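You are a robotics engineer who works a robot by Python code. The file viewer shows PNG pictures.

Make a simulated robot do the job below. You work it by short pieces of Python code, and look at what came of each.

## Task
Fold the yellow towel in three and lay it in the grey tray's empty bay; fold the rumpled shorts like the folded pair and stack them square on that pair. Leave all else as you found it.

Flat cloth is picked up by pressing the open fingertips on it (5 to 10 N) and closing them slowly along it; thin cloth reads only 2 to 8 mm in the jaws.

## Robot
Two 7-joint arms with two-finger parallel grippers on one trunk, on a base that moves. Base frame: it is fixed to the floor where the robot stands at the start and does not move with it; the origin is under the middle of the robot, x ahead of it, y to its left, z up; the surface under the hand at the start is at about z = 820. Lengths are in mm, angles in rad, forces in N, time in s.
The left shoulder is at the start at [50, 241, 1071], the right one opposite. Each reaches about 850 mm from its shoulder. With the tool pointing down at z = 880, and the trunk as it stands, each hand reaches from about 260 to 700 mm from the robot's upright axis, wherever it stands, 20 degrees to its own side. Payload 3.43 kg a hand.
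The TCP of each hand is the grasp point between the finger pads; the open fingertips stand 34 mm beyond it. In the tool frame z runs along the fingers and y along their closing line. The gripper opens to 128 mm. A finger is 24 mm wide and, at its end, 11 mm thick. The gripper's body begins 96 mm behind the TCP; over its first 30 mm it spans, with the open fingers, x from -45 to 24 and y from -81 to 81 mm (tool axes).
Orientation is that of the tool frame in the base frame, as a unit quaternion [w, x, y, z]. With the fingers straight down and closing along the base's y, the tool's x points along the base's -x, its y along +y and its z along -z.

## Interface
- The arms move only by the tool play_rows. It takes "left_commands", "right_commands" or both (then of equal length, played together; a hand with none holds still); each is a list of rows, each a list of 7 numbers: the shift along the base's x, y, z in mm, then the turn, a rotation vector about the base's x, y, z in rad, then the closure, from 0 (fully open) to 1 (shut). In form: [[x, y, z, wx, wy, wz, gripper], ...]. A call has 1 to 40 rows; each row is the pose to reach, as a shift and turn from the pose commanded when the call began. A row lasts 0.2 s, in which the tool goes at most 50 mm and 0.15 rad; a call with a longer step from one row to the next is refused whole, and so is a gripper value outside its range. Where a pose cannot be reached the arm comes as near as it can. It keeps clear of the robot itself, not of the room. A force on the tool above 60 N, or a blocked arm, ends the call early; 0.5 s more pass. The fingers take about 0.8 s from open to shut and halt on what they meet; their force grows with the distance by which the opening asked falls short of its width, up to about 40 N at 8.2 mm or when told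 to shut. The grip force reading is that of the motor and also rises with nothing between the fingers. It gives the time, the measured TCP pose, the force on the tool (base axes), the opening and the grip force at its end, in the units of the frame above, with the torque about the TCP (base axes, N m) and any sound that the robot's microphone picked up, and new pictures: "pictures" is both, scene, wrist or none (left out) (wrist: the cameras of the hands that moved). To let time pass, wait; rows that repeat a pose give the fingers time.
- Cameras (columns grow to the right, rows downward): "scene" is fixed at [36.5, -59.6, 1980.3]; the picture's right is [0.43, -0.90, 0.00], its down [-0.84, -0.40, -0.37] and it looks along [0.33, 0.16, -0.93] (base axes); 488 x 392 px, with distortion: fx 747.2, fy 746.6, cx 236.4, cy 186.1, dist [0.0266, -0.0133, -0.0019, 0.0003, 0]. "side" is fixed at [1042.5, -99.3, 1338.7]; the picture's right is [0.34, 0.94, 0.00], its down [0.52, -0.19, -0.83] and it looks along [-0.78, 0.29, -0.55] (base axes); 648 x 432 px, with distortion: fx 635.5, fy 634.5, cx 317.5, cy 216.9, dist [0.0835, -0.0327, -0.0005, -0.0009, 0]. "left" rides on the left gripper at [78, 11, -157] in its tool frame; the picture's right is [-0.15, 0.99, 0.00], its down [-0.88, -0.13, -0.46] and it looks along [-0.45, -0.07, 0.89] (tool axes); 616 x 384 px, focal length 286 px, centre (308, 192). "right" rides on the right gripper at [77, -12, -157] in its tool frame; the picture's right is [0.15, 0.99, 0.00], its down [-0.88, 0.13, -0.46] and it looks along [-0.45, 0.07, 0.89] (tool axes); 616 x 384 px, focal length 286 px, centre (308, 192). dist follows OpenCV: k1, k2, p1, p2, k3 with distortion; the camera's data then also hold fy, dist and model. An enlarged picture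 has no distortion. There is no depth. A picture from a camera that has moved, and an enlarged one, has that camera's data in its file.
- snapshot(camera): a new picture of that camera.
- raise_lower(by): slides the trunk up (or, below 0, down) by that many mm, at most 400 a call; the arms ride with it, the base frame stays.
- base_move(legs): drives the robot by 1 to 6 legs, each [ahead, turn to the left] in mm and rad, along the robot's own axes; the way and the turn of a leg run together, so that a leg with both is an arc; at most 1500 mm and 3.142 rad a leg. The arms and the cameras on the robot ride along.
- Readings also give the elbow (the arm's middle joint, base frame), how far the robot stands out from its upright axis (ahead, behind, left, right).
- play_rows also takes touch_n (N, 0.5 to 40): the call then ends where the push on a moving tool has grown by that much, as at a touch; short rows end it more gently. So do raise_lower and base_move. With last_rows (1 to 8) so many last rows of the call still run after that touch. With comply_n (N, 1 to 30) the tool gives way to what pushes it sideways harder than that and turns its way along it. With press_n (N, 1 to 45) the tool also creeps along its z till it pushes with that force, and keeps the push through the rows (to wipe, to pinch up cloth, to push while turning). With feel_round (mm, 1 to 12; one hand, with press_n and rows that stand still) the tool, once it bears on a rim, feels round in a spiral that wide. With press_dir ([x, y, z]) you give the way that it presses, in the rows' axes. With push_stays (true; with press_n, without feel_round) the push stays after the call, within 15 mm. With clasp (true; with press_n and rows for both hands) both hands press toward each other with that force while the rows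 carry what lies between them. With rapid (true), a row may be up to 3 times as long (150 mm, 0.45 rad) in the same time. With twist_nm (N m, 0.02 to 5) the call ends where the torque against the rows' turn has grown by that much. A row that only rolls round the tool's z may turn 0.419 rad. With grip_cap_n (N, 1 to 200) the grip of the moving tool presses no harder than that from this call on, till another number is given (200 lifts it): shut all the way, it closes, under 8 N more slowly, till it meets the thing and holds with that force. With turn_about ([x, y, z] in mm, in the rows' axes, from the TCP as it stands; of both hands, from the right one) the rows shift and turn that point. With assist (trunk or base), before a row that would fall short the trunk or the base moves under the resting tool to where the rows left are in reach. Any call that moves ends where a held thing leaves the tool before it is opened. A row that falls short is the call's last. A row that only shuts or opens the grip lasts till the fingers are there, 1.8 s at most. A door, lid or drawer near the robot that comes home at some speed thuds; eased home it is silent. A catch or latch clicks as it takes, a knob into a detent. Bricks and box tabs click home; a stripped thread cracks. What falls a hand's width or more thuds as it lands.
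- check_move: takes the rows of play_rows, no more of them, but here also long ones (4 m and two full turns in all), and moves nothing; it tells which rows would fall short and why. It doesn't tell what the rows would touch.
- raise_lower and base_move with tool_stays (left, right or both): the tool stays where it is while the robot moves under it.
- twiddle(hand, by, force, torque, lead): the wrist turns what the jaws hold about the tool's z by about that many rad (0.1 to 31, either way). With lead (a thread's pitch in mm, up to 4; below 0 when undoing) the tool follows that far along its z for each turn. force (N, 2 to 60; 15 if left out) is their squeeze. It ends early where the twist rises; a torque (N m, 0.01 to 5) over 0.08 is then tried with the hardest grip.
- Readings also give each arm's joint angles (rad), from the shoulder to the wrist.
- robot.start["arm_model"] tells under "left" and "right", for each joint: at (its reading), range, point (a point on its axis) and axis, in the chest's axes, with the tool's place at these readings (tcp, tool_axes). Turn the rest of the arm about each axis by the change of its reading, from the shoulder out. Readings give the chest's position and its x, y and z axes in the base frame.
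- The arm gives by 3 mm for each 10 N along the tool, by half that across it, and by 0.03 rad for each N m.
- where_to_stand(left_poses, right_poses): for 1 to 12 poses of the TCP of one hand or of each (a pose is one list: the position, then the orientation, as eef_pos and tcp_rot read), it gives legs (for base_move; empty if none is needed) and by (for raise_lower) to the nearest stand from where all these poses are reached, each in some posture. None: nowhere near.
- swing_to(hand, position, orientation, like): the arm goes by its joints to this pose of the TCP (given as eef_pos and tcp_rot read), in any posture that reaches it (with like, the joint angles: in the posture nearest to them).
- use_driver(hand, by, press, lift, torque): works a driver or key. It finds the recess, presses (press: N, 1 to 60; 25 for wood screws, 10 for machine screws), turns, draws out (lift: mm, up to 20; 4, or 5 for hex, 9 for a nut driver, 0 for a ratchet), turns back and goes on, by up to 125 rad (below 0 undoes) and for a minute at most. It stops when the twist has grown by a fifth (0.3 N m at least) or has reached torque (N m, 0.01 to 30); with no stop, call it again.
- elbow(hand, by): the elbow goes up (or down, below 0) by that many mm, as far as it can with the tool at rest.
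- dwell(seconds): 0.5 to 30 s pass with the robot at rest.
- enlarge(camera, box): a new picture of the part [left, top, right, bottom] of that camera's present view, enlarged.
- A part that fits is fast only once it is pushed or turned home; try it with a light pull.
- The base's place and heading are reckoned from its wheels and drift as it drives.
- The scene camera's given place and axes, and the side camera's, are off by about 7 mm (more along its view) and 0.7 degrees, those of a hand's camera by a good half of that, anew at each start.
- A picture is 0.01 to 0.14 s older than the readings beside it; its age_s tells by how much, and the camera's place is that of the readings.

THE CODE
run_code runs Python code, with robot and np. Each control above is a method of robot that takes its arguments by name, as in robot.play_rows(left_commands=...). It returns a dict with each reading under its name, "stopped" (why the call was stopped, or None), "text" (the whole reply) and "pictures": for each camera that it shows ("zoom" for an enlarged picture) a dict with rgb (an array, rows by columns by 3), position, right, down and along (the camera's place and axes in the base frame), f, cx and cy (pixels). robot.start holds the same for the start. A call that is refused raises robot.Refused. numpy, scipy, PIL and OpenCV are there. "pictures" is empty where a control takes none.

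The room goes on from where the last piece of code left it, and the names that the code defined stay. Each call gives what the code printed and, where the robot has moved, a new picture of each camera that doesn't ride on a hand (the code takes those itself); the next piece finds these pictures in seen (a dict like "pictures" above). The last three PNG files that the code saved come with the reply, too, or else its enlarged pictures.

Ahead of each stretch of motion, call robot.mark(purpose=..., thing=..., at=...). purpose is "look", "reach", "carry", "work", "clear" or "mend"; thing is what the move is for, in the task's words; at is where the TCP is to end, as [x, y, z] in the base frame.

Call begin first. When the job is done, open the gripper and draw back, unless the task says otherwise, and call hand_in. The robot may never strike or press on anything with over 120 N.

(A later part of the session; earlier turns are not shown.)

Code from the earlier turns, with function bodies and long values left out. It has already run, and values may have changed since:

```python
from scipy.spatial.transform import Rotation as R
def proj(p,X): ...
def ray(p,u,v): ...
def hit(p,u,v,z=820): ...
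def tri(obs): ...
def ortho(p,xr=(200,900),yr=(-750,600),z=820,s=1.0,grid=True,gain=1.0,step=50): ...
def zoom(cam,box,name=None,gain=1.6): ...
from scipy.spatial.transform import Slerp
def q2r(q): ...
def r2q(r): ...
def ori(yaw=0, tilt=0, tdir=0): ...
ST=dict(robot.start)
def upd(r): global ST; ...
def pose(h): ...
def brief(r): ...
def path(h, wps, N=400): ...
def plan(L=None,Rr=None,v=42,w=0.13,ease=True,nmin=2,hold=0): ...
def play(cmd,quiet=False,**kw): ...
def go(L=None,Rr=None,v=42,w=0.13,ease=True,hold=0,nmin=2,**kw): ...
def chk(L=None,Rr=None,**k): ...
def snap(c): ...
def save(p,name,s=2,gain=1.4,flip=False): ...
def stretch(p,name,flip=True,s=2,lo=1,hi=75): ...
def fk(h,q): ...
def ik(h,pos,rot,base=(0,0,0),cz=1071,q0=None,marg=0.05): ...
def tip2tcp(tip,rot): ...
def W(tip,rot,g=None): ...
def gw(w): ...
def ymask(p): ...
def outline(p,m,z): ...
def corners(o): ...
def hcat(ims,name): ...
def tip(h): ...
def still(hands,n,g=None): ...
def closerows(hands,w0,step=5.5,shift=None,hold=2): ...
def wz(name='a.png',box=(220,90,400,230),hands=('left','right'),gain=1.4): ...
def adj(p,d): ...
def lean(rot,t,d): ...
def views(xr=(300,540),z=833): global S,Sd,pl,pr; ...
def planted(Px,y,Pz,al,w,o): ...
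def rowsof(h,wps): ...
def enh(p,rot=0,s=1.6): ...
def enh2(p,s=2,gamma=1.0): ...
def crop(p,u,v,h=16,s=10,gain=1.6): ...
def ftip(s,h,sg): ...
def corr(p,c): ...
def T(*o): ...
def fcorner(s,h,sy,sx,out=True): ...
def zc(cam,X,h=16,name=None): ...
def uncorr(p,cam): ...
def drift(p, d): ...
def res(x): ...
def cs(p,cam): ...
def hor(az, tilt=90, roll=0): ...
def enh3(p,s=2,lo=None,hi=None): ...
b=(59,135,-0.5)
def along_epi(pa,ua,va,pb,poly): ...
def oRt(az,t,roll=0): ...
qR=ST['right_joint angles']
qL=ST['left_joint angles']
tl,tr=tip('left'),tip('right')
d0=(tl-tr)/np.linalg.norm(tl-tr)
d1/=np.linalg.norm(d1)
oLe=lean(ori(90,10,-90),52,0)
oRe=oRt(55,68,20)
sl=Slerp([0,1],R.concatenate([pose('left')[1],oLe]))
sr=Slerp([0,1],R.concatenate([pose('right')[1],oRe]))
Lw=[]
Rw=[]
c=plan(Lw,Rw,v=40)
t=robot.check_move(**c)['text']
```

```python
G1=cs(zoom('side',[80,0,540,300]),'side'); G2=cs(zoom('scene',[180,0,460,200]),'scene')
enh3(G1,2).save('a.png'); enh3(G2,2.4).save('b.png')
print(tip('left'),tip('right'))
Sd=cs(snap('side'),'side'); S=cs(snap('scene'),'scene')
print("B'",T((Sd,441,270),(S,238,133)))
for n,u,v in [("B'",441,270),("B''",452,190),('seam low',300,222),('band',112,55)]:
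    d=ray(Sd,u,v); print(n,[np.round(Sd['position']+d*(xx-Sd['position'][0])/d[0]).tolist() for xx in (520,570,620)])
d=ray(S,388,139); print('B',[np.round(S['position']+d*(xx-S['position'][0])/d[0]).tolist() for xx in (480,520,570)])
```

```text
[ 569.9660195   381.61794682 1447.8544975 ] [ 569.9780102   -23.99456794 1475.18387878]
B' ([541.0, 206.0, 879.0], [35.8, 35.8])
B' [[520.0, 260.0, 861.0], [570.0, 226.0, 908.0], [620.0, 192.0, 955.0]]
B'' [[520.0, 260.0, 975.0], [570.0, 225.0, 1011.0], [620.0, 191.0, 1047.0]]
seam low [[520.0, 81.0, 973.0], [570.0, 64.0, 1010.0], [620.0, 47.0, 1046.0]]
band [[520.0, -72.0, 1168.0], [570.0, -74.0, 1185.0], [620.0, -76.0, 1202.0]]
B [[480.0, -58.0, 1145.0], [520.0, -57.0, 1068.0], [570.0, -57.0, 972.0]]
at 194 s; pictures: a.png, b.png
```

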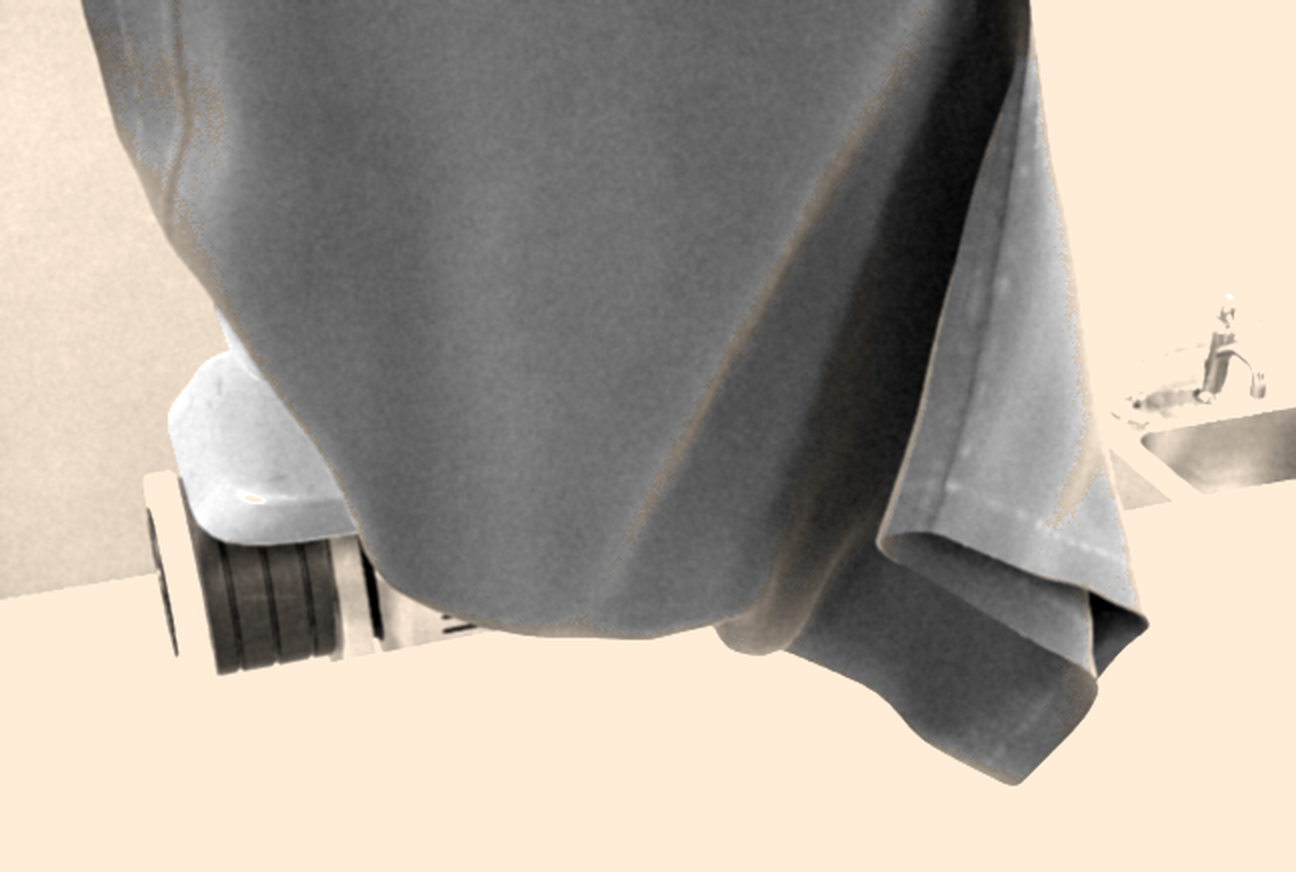

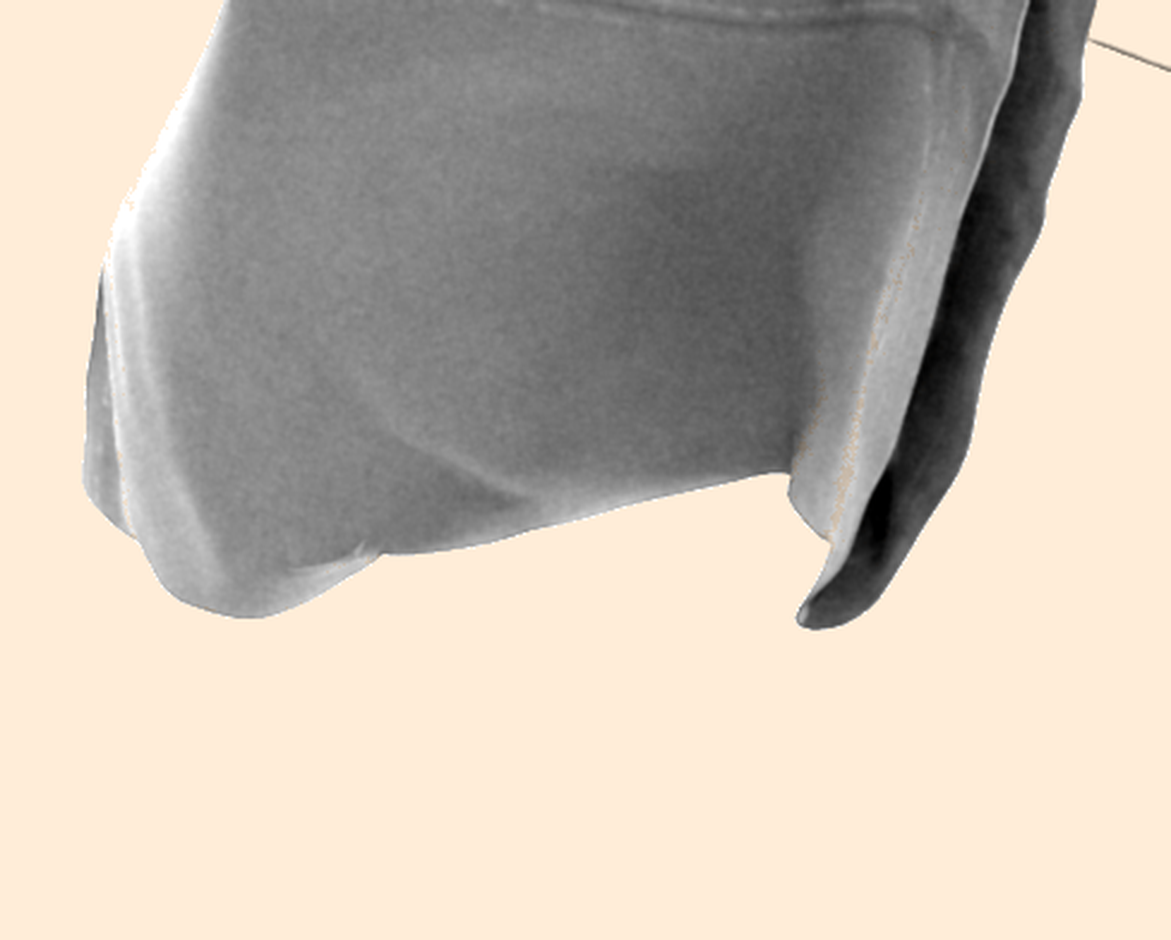

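```python
Lw=[W((630,330,1310),lean(ori(90,30,-90),35,0),1),W((672,175,1150),hor(-72,52),1)]; Rw=[W((568,-15,1478),oRt(58,68,12),1),W((560,-15,1480),oRt(60,68,5),1)]
for l,r_ in zip(Lw,Rw): print(np.linalg.norm(l[0]+34*l[1].apply([0,0,1])-r_[0]-34*r_[1].apply([0,0,1])))
c=plan(Lw,Rw,v=36); t=robot.check_move(**c)['text']; print(len(c['left_commands']),t)
if 'every row is in reach' in t:
    robot.mark(purpose='work',thing='rumpled shorts, lower the hem behind the waist corner',at=[664,200,1171])
    r=play(c)
    robot.mark(purpose='clear',thing='rumpled shorts, hem',at=[650,260,1190])
    r=play({'left_commands':[[0,2,1,0,0,0,gw(30)],[-3,20,10,0,0,0,gw(50)],[-12,55,25,0,0,0,gw(60)]]},quiet=True)
    Lw=[W((560,290,1180),hor(-70,70),gw(64)),W((440,215,1175),hor(-64,84),gw(64))]
    c=plan(Lw,None,v=40); t=robot.check_move(**c)['text']; print(t)
    if 'every row is in reach' in t:
        robot.mark(purpose='reach',thing='rumpled shorts, second waist corner',at=[425,245,1178])
        r=play(c); r=upd(robot.dwell(seconds=1.0))
        pl=snap('left'); save(pl,'a.png',gain=1.5)
        H1=zoom('left',[170,0,470,260]); enh3(H1,2.2).save('b.png')
        H2=cs(zoom('scene',[200,0,488,260]),'scene'); enh3(H2,2.4).save('c.png')
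```

```text
388.7068304004961
396.91812757796794
13 every row is in reach
t 198.7 stopped None
  left [663.4, 201.0, 1169.0] [0.258, 0.727, -0.527, 0.356] F [-2.5, 1.6, 0.8] w 3.0 g 7.5 el [361.0, 544.0, 1257.0]
  right [544.0, -43.7, 1492.7] [0.169, 0.178, 0.809, 0.534] F [1.5, 1.9, -1.3] w 3.0 g 40.3 el [279.0, -304.0, 1334.0]
  base [59.0, 135.1, -0.009] chest [59.5, 137.9, 1170.7] out [640.0, 280.0, 470.0, 510.0]
every row is in reach
t 203.1 stopped None
  left [424.9, 245.5, 1179.3] [0.356, 0.628, -0.394, 0.569] F [-0.6, 2.6, 2.4] w 63.5 g 0.1 el [133.0, 688.0, 1173.0]
  right [544.1, -43.3, 1492.1] [0.169, 0.178, 0.81, 0.533] F [1.5, 2.5, -1.3] w 3.0 g 39.8 el [279.0, -305.0, 1334.0]
  base [59.0, 135.1, -0.009] chest [59.6, 137.9, 1170.6] out [510.0, 280.0, 610.0, 510.0]
at 207 s; pictures: scene, side, a.png, b.png, c.png
```

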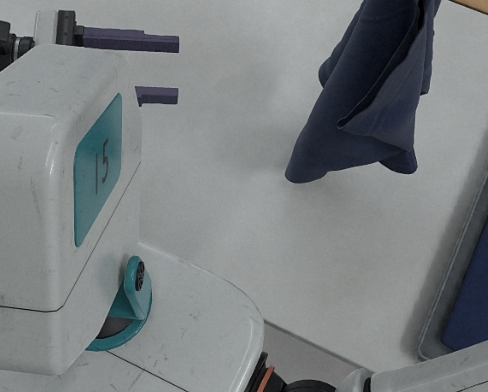

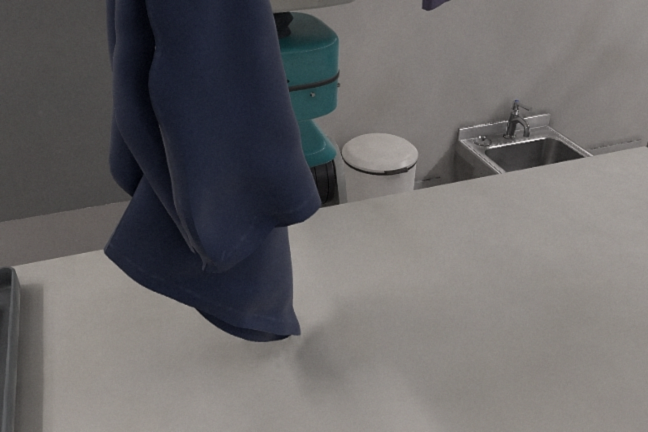

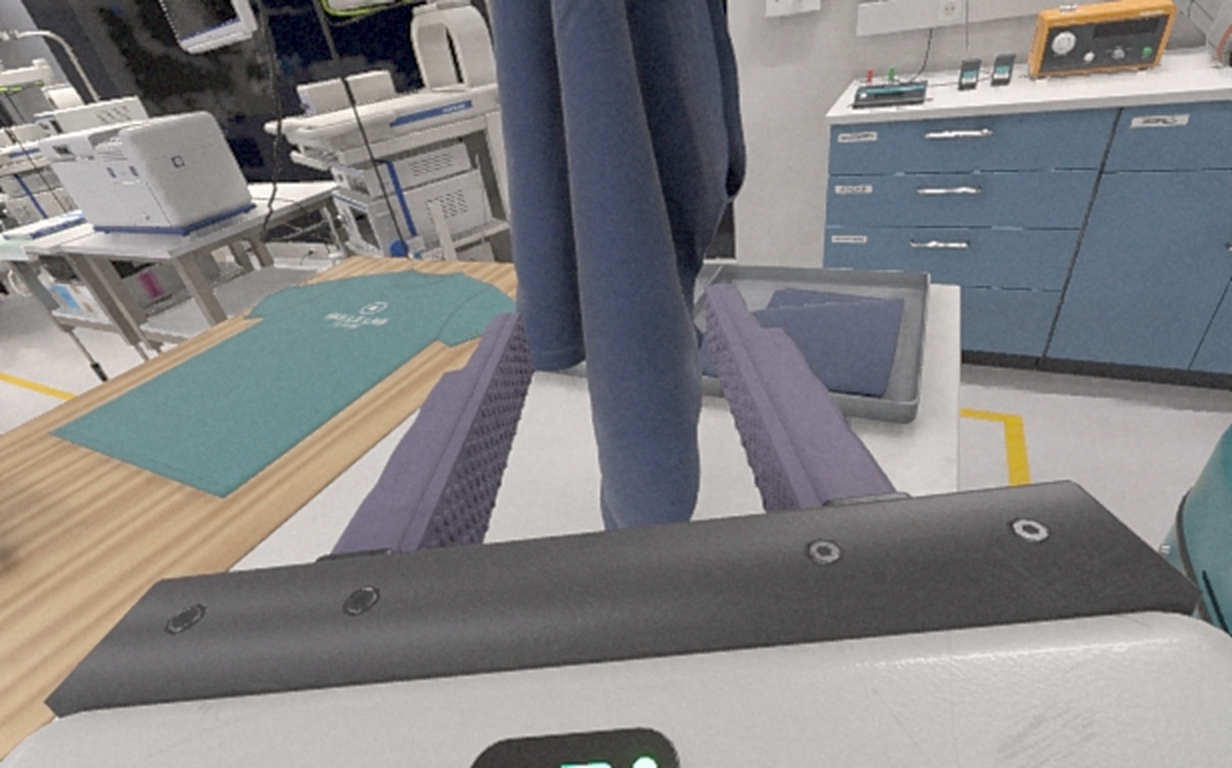

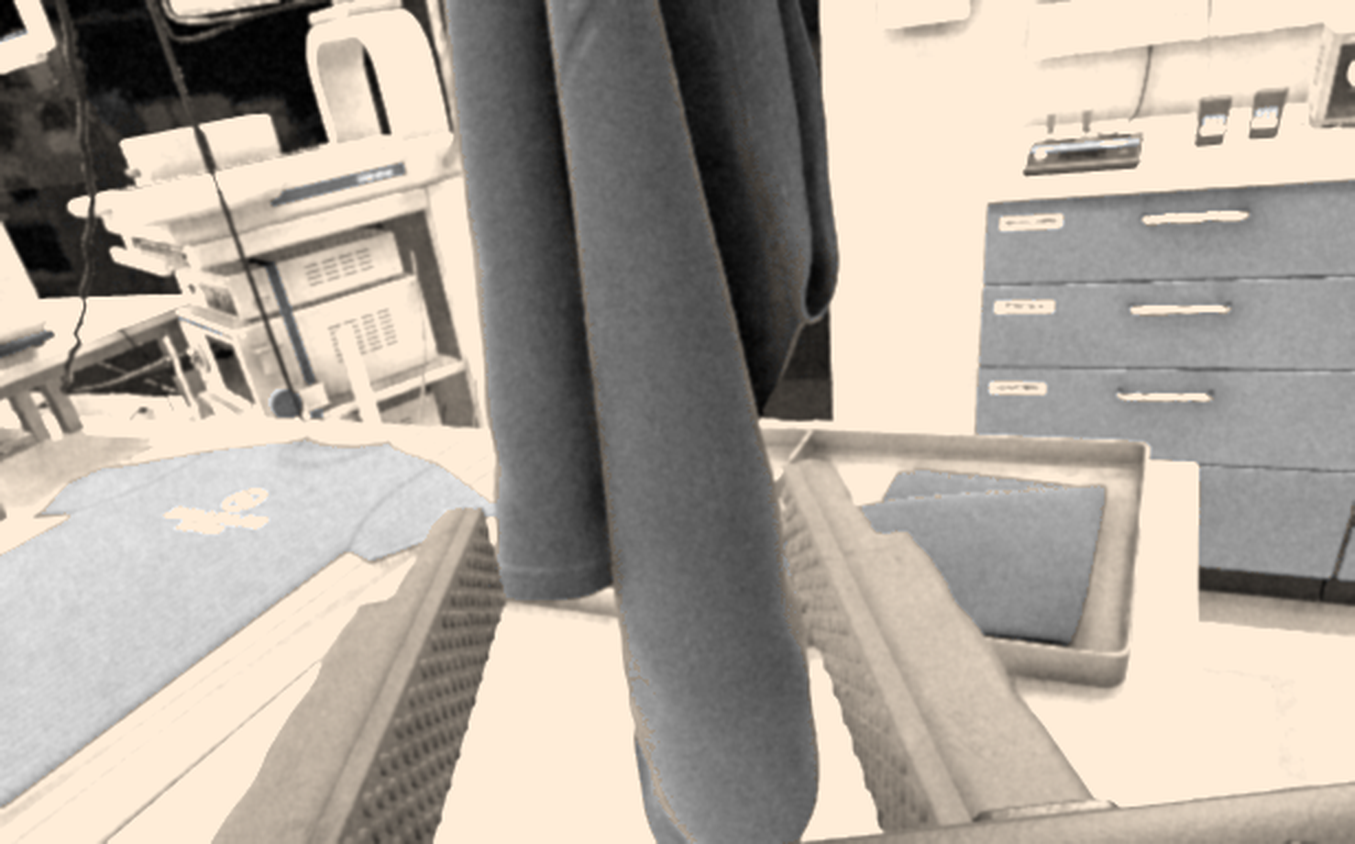

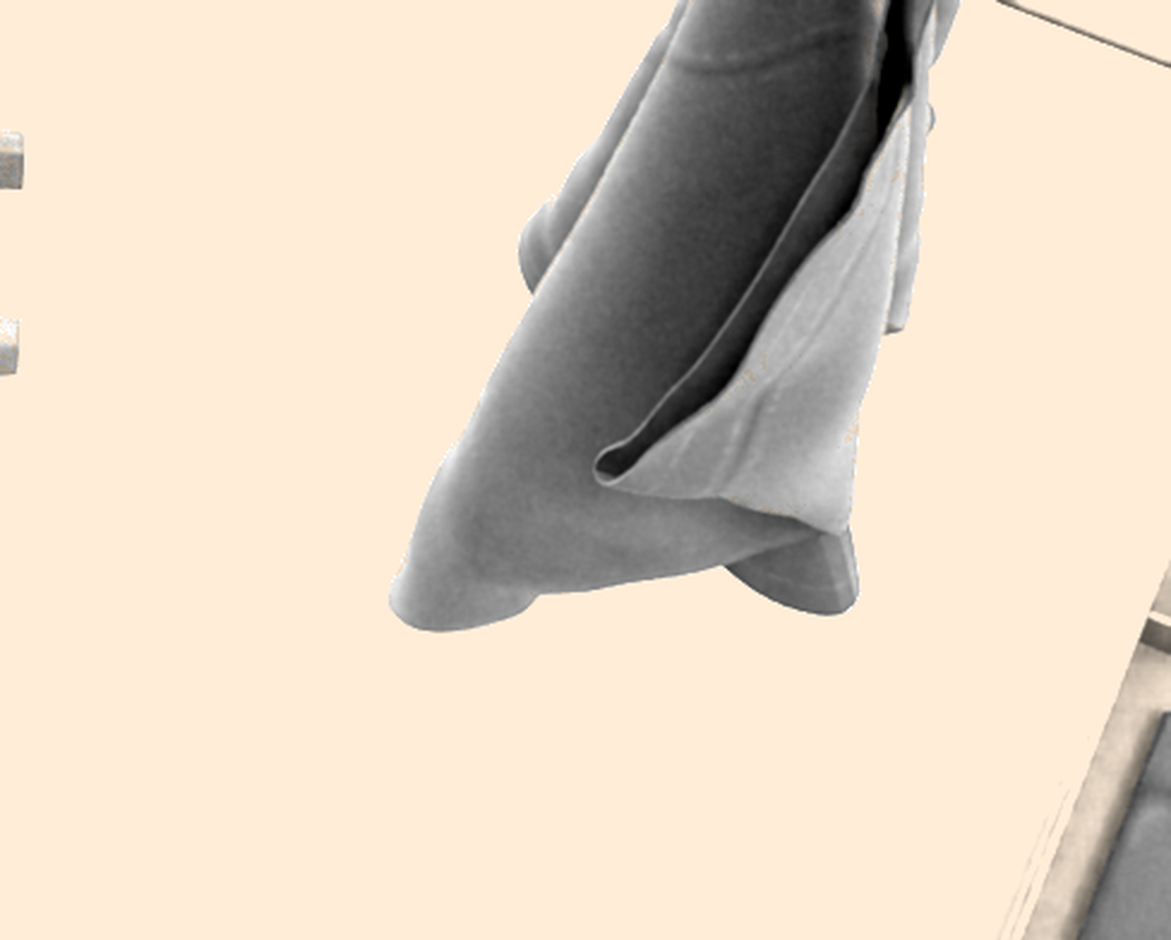

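```python
H1=zoom('left',[320,30,420,150]); enh3(H1,2.2).save('b.png')
H2=cs(zoom('scene',[310,60,440,180]),'scene'); enh3(H2,2.4).save('c.png')
```

```text
at 211 s; pictures: b.png, c.png
```

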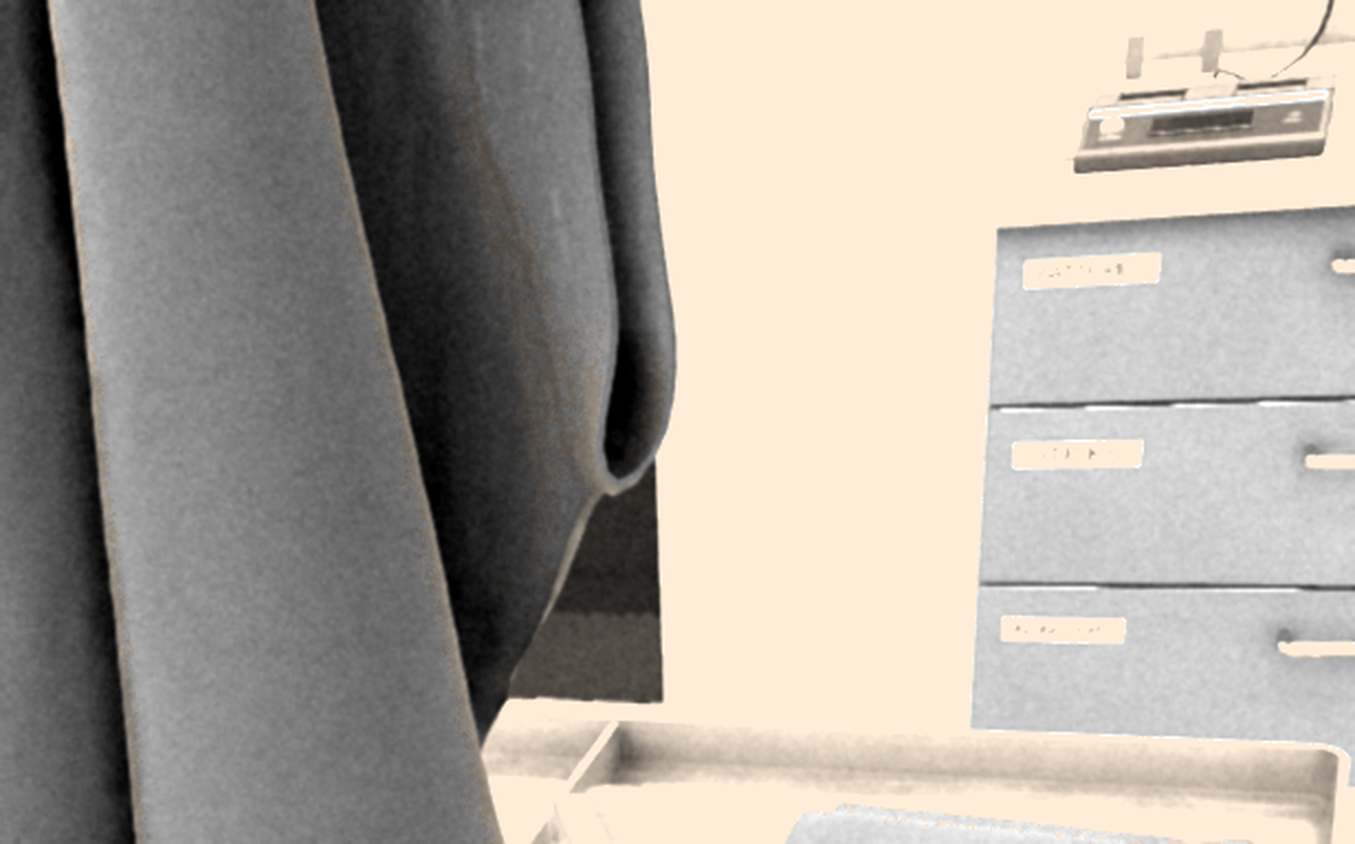

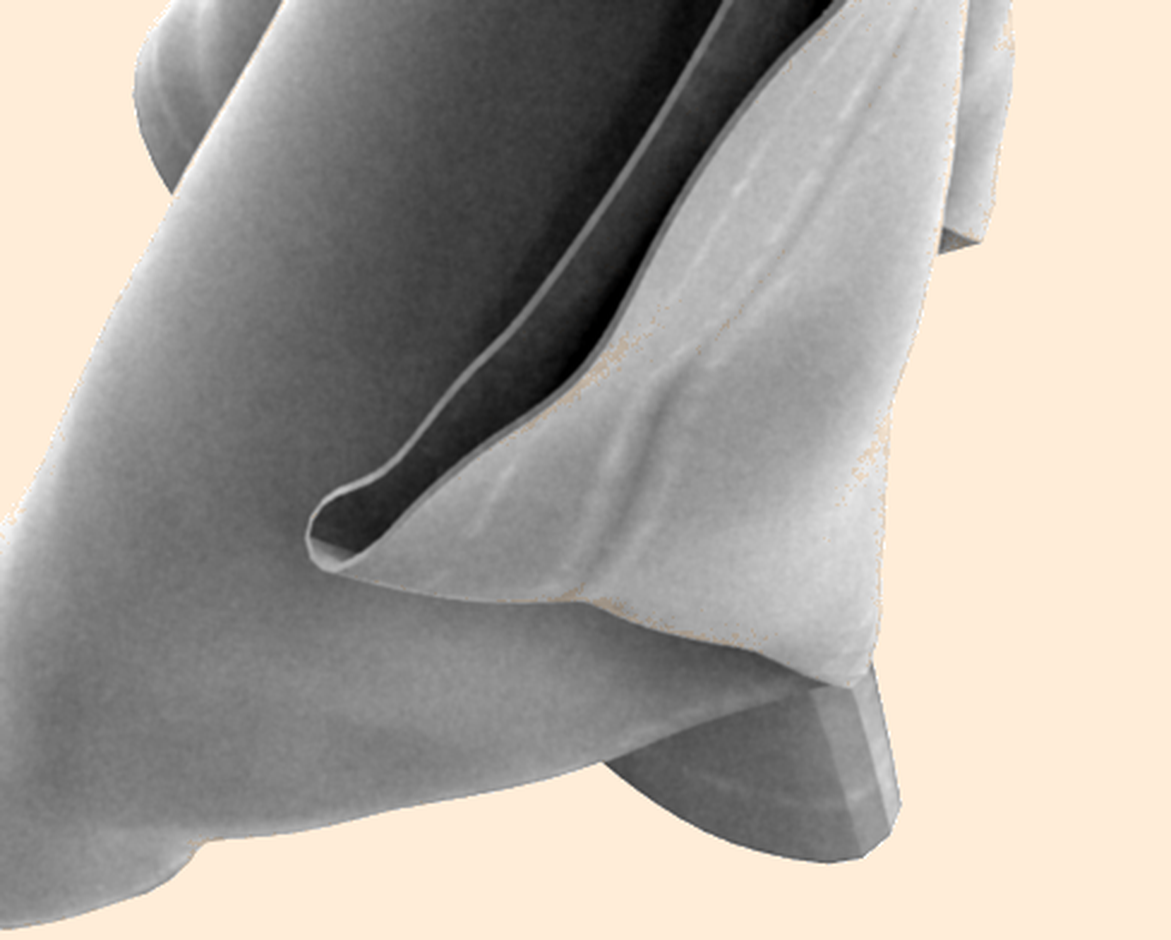

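```python
print('B',T((H1,615/2.2,492/2.2),(H2,312/2.4,552/2.4)))
print('base',along_epi(H2,585/2.4,600/2.4,H1,np.array([(612,490),(585,520),(550,610),(510,685),(485,745)])/2.2))
print('tip',along_epi(H2,760/2.4,652/2.4,H1,np.array([(612,490),(585,520),(550,610),(510,685),(485,745)])/2.2))
print('edge up',along_epi(H2,585/2.4,375/2.4,H1,np.array([(660,450),(675,350),(655,180),(640,0)])/2.2))
Bp=np.array(T((H1,615/2.2,492/2.2),(H2,312/2.4,552/2.4))[0])
oB=hor(-70,72); zB=oB.apply([0,0,1]); xB=oB.apply([1,0,0])
Lw=[W(Bp+xB*16-zB*55,oB,gw(50))]
c=plan(Lw,None,v=35); t=robot.check_move(**c)['text']; print(t)
if 'every row is in reach' in t:
    robot.mark(purpose='reach',thing='rumpled shorts, second waist corner',at=list(tip2tcp(Bp,oB)))
    r=play(c)
    H3=zoom('left',[220,50,420,230]); enh3(H3,2.2).save('b.png')
    H4=cs(zoom('scene',[260,50,440,200]),'scene'); enh3(H4,2.4).save('c.png')
```

```text
B ([462.0, -0.0, 1157.0], [1.9, 1.9])
base (array([ 476.,  -42., 1145.]), 0.4)
tip (array([ 485.,  -71., 1137.]), 0.9)
edge up (array([ 464.,  -31., 1234.]), 0.1)
every row is in reach
t 213.5 stopped None
  left [435.2, 74.9, 1198.6] [0.337, 0.663, -0.466, 0.48] F [-0.7, 1.3, 1.4] w 50.5 g 0.0 el [323.0, 584.0, 1268.0]
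  right [544.1, -43.3, 1491.9] [0.169, 0.178, 0.81, 0.533] F [1.9, 2.0, -1.1] w 3.0 g 39.8 el [275.0, -306.0, 1336.0]
  base [59.0, 135.1, -0.009] chest [59.5, 137.9, 1170.6] out [510.0, 280.0, 510.0, 510.0]
at 214 s; pictures: scene, side, b.png, c.png
```

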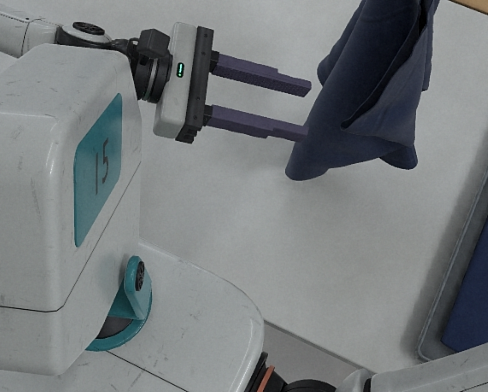

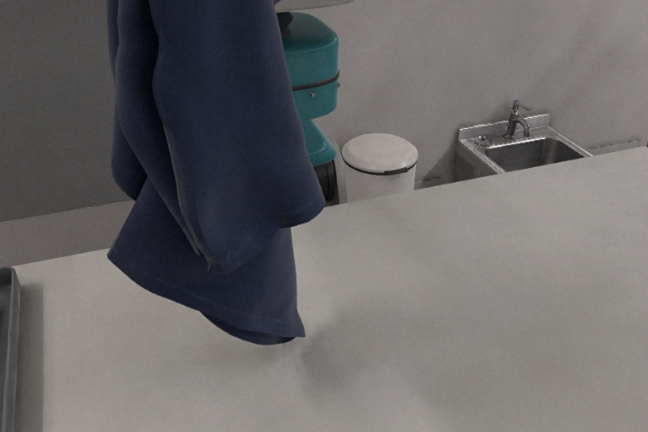

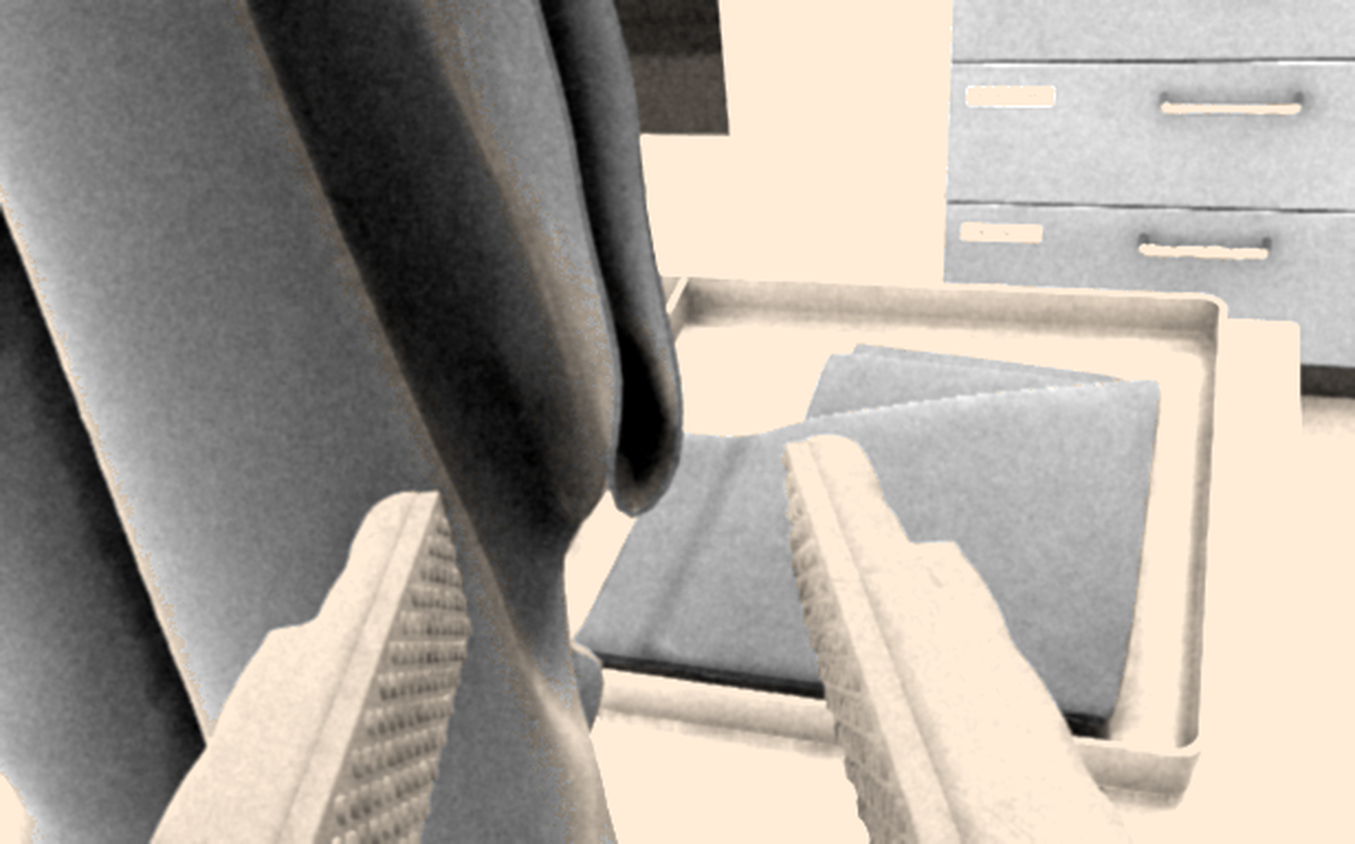

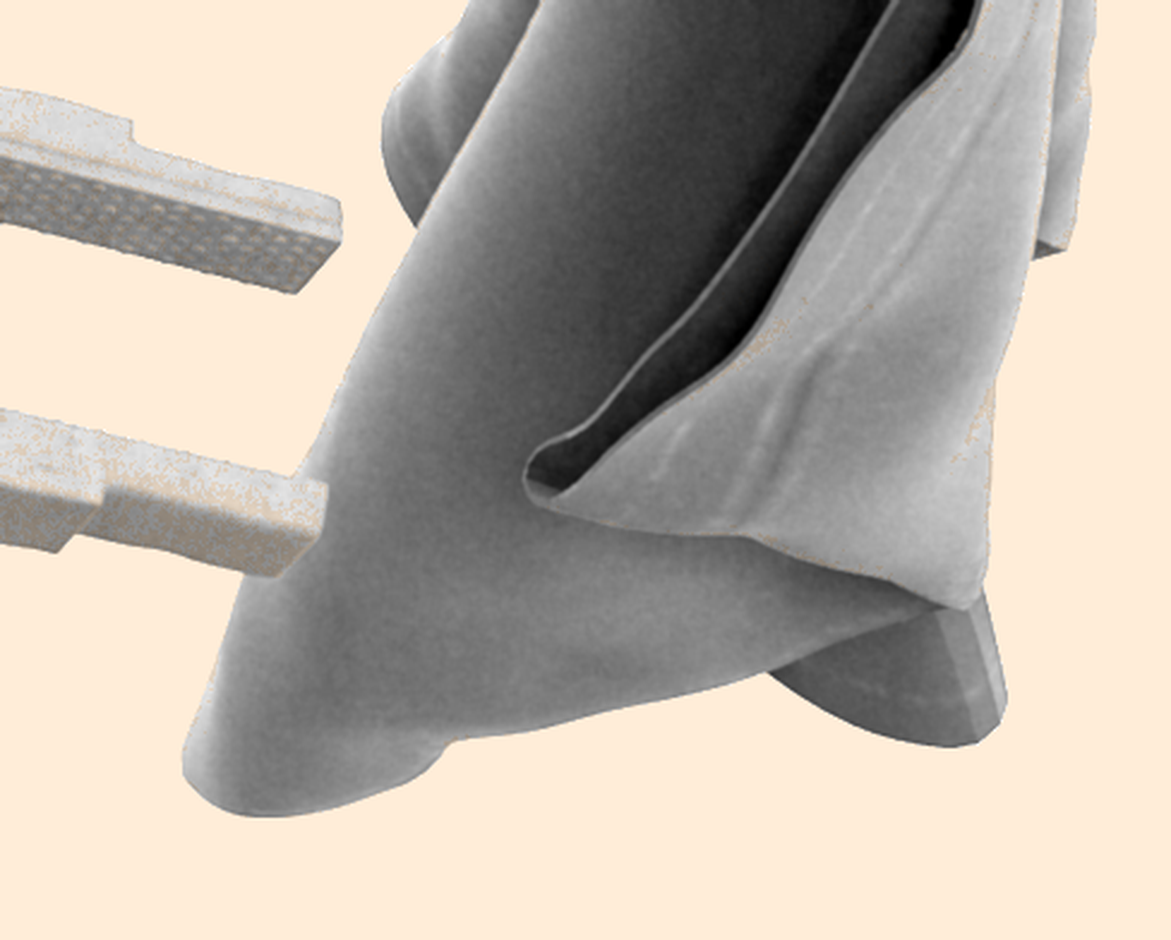

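```python
import inspect
print(pose('left'),pose('right'),tip('left'),tip('right'))
print(Bp,xB,zB)
pL=snap('left')
pS=snap('side')
save(enh3(pL,2),'l.png') if False else None
```

```text
(array([ 435.2,   74.9, 1198.6]), Rotation.from_matrix(array([[ 1.05508777e-01, -9.40783097e-01,  3.22172412e-01],
                            [-2.94191831e-01, -3.39008728e-01, -8.93601840e-01],
                            [ 9.49904766e-01, -4.97654628e-04, -3.12539098e-01]]))) (array([ 544.1,  -43.3, 1491.9]), Rotation.from_matrix(array([[-0.87956227,  0.10815906,  0.46332692],
                            [ 0.46831075,  0.36872797,  0.80294752],
                            [-0.08399555,  0.92322332, -0.37497126]]))) [ 446.15386202   44.51753743 1187.97367067] [ 559.85311515  -15.99978429 1479.15097708]
[ 462.   -0. 1157.] [ 0.10569004 -0.29038099  0.95105652] [ 0.32528049 -0.89370079 -0.30901699]
at 214 s; pictures: none, as the robot has not moved
```

```python
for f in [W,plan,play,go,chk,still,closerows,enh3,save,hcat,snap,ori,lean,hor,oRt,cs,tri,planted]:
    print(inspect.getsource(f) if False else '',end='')
im=enh3(pL,2)
print(type(im))
try:
    im.save('l.png')
except Exception as e:
    from PIL import Image
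    Image.fromarray(im).save('l.png')
print(proj(pL,Bp), proj(pL,tip('left')))
```

```text
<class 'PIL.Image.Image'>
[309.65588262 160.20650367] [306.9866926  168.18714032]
at 214 s; pictures: l.png
```

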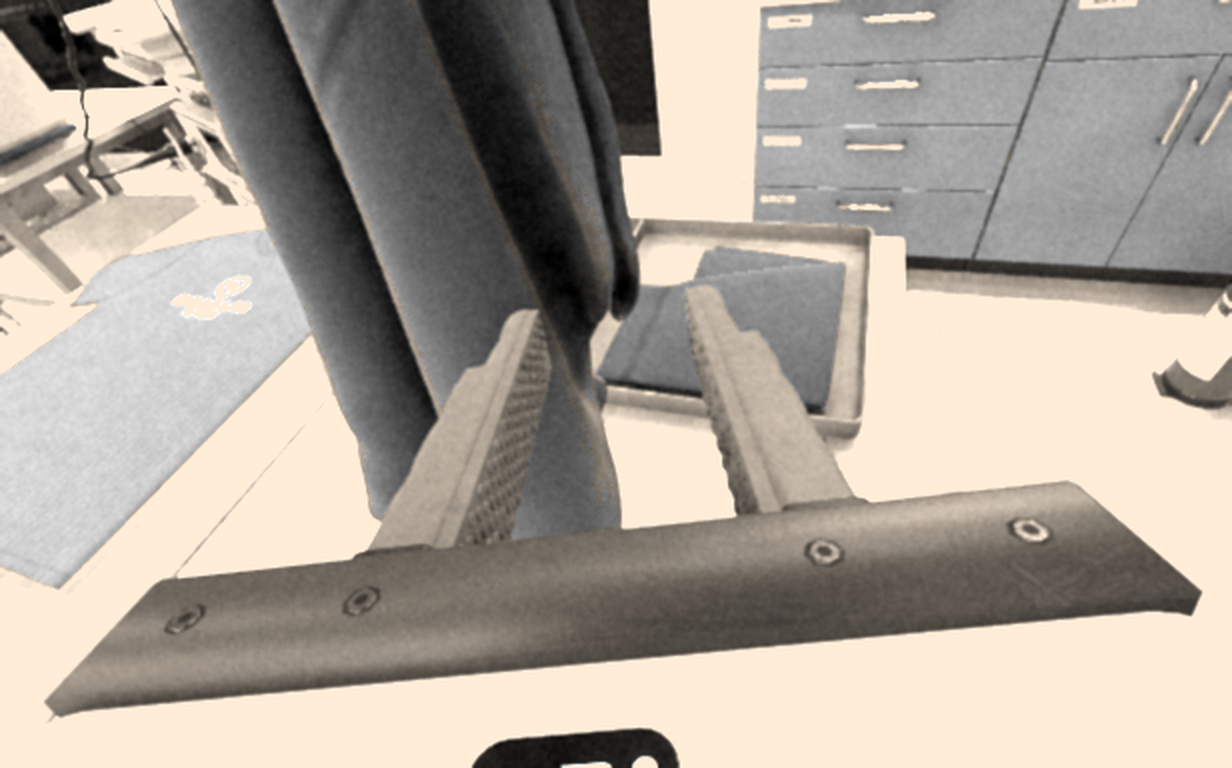

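```python
r=robot.enlarge(camera='left',box=[230,40,390,200])
pz=r['pictures']['zoom']
im=enh3(pz,1.5 if pz['rgb'].shape[1]<800 else 1)
from PIL import ImageDraw
d=ImageDraw.Draw(im)
sc=im.size[0]/pz['rgb'].shape[1]
yB=np.cross(zB,xB)
tg=Bp+xB*15+zB*25
for s in (-24,24):
  for xx in (-12,12):
    u,v=proj(pz,tg+yB*s+xB*xx)*sc
    d.ellipse([u-4,v-4,u+4,v+4],outline=(255,0,0))
u,v=proj(pz,Bp)*sc; d.ellipse([u-4,v-4,u+4,v+4],outline=(0,255,0))
im.save('z.png'); print(im.size,yB)
```

```text
(924, 576) [-9.39692621e-01 -3.42020143e-01 -2.35922393e-16]
at 214 s; pictures: z.png
```

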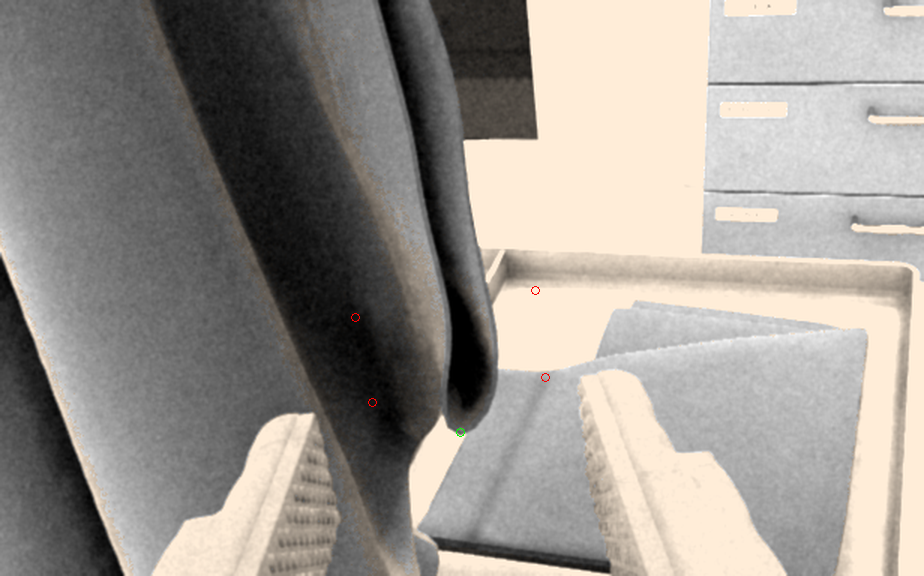

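```python
tg=Bp+xB*15+zB*27+yB*3
c=plan(L=[W(tg,oB,gw(46))],v=25)
print(robot.check_move(**c)['text'][:100])
robot.mark(purpose='reach',thing='shorts (second waist corner)',at=list(map(float,tip2tcp(tg,oB))))
r=play(c,pictures='wrist')
pL=r['pictures']['left']
enh3(pL,2).save('l.png')
```

```text
every row is in reach
t 215.3 stopped None
  left [457.8, 0.3, 1173.8] [0.338, 0.662, -0.463, 0.483] F [-1.2, 2.2, 2.4] w 46.4 g 0.1 el [382.0, 512.0, 1246.0]
  right [544.0, -43.5, 1491.8] [0.169, 0.178, 0.81, 0.533] F [1.2, 2.1, -1.0] w 3.0 g 40.5 el [275.0, -306.0, 1336.0]
  base [59.0, 135.1, -0.009] chest [59.4, 137.9, 1170.6] out [510.0, 280.0, 430.0, 510.0]
at 216 s; pictures: scene, side, l.png
```

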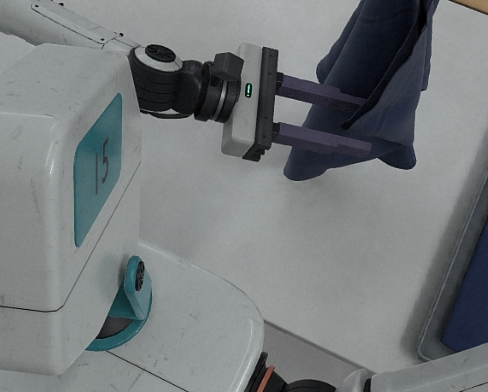

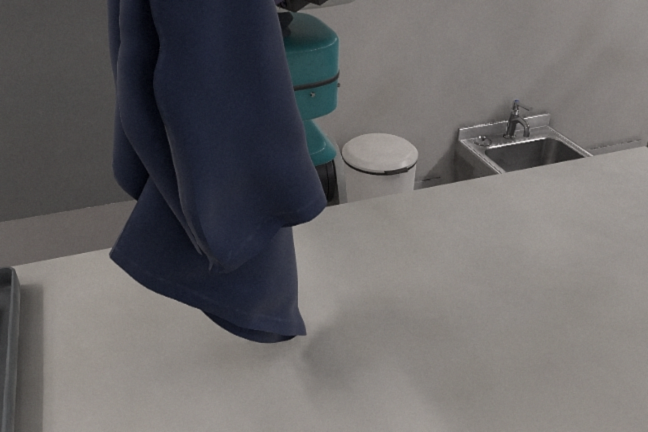

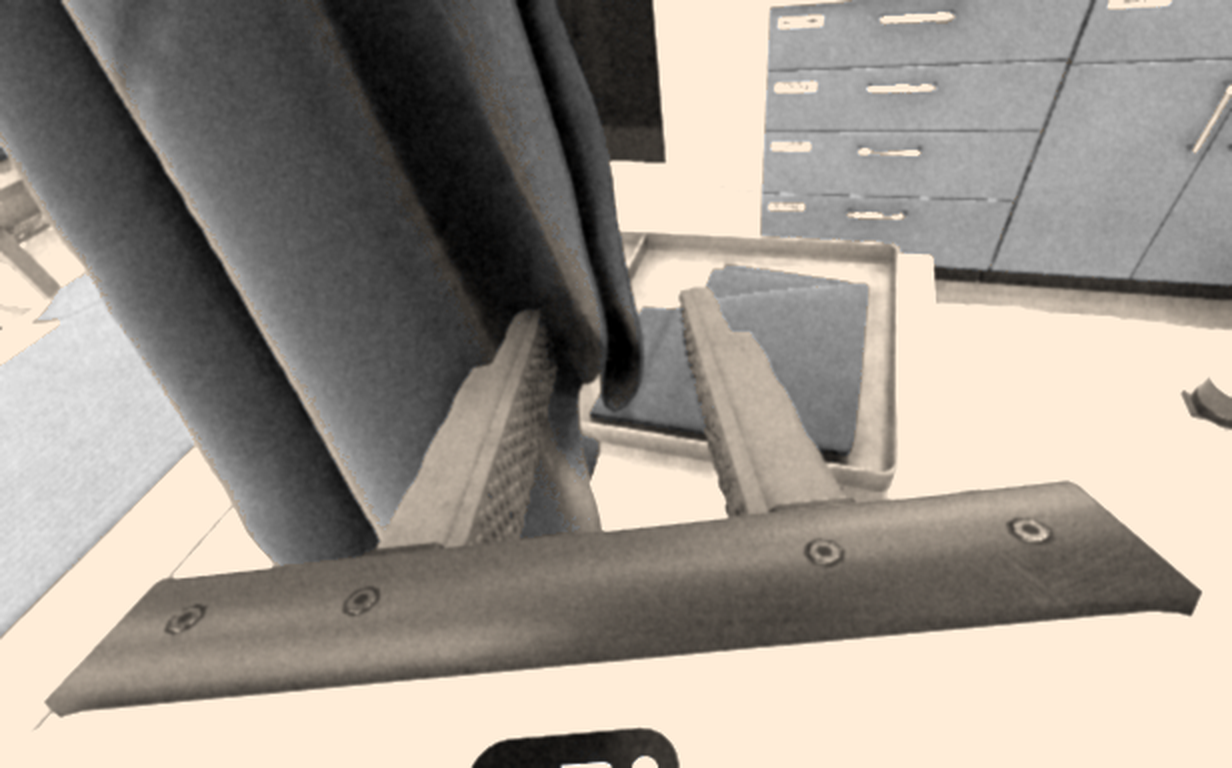

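```python
c=closerows(['left'],46,step=16)
robot.mark(purpose='reach',thing='shorts (second waist corner)',at=list(map(float,pose('left')[0])))
r=play(c,pictures='wrist')
pL=r['pictures']['left']
enh3(pL,2).save('l.png')
```

```text
t 218.1 stopped None
  left [458.3, 0.4, 1173.9] [0.338, 0.662, -0.463, 0.483] F [-1.2, 2.3, 2.6] w 3.0 g 39.6 el [382.0, 512.0, 1246.0]
  right [544.1, -43.4, 1492.1] [0.169, 0.178, 0.81, 0.533] F [1.2, 2.1, -0.8] w 3.0 g 40.2 el [275.0, -305.0, 1336.0]
  base [59.0, 135.1, -0.009] chest [59.5, 137.9, 1170.6] out [510.0, 280.0, 430.0, 510.0]
at 218 s; pictures: scene, side, l.png
```

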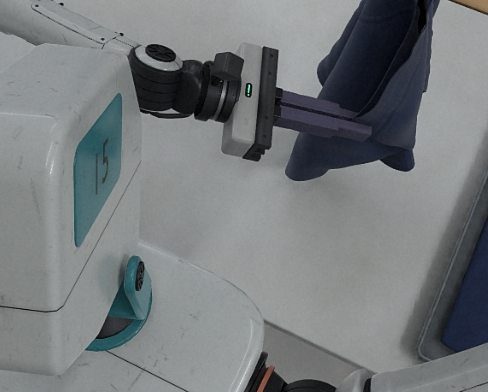

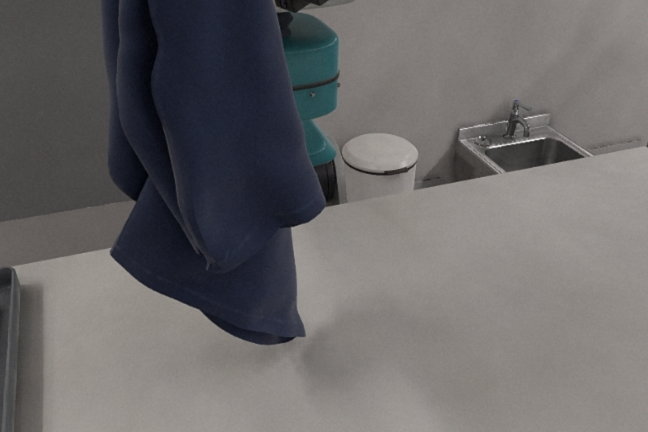

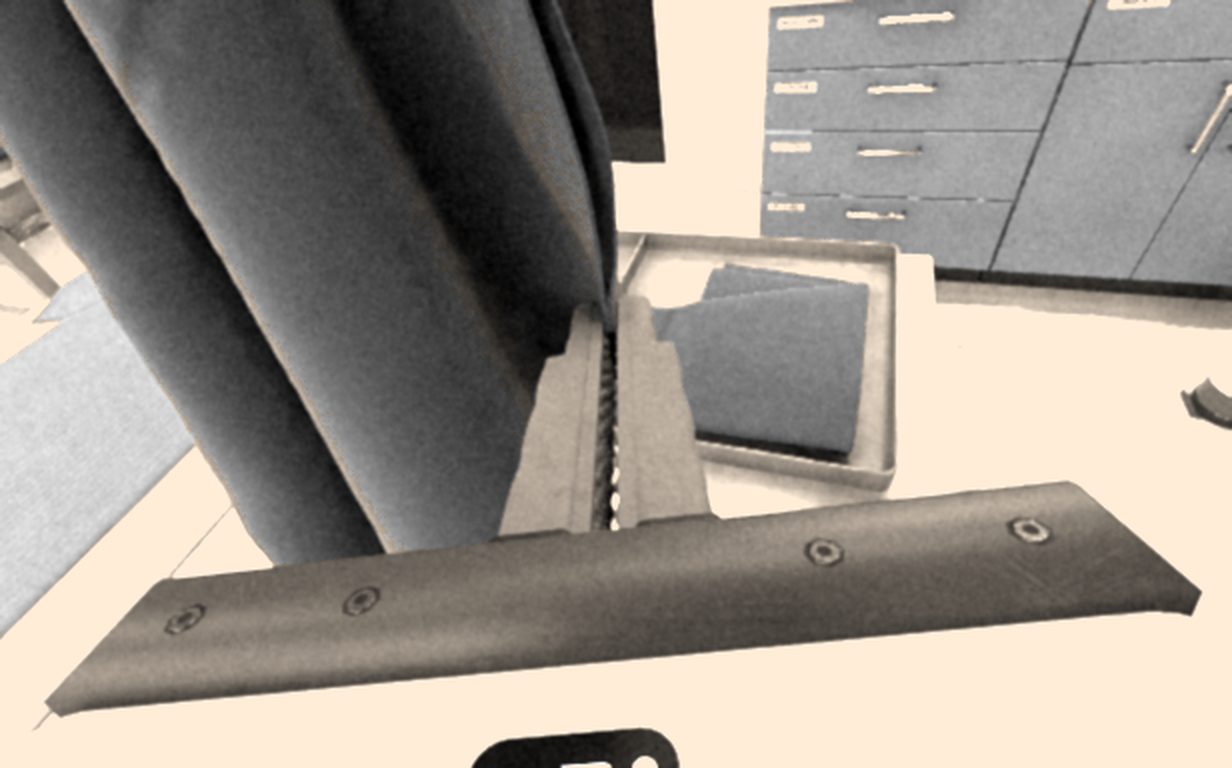

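```python
from scipy.spatial.transform import Rotation as R, Slerp
A0=tip('right'); B0=tip('left'); rA0=pose('right')[1]; rB0=pose('left')[1]
print(A0,B0,np.linalg.norm(A0-B0))
def sl(r0,r1,t): return r0*R.from_rotvec((r0.inv()*r1).as_rotvec()*t)
def spread(x1,z1,ln,D1=330,yc=135,n=8):
    rA1=lean(ori(-90,12,90),ln,0); rB1=lean(ori(90,10,-90),ln,0)
    A1=np.array([x1,yc-D1/2,z1])
    d0=(B0-A0); D0=np.linalg.norm(d0); d0/=D0; d1=np.array([0,1.,0])
    om=np.arccos(d0@d1)
    L=[];Rr=[]
    for t in np.linspace(0,1,n+1)[1:]:
        d=(np.sin((1-t)*om)*d0+np.sin(t*om)*d1)/np.sin(om)
        A=A0+(A1-A0)*np.array([t,t,t**2.5])
        D=D0+(D1-D0)*t-12*np.sin(np.pi*t)
        L.append(W(A+d*D,sl(rB0,rB1,t))); Rr.append(W(A,sl(rA0,rA1,t)))
    return L,Rr
for x1,z1,ln in [(480,1380,50),(430,1380,50),(380,1370,40),(330,1360,30),(300,1350,20),(300,1350,35)]:
    L,Rr=spread(x1,z1,ln)
    c=plan(L,Rr,v=40)
    print(x1,z1,ln,len(c['left_commands']),robot.check_move(**c)['text'][:400])
print(ik('left',tip2tcp(np.array([770,300,826.]),ori(90,6,-90)),ori(90,6,-90),base=(150,135,0),cz=1171))
```

```text
[ 559.85311515  -16.09978429 1479.35097708] [ 469.39951547  -30.01773901 1163.5287942 ] 328.81486334576573
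480 1380 50 13 every row is in reach
430 1380 50 13 every row is in reach
380 1370 40 13 every row is in reach
330 1360 30 13 every row is in reach
300 1350 20 13 every row is in reach
300 1350 35 13 every row is in reach
(0.0, 0.0, array([ 1.67,  0.24, -2.21,  0.8 , -0.95,  1.17, -1.17]), array([ 505.,  434., 1189.]))
at 219 s; pictures: scene, side
```

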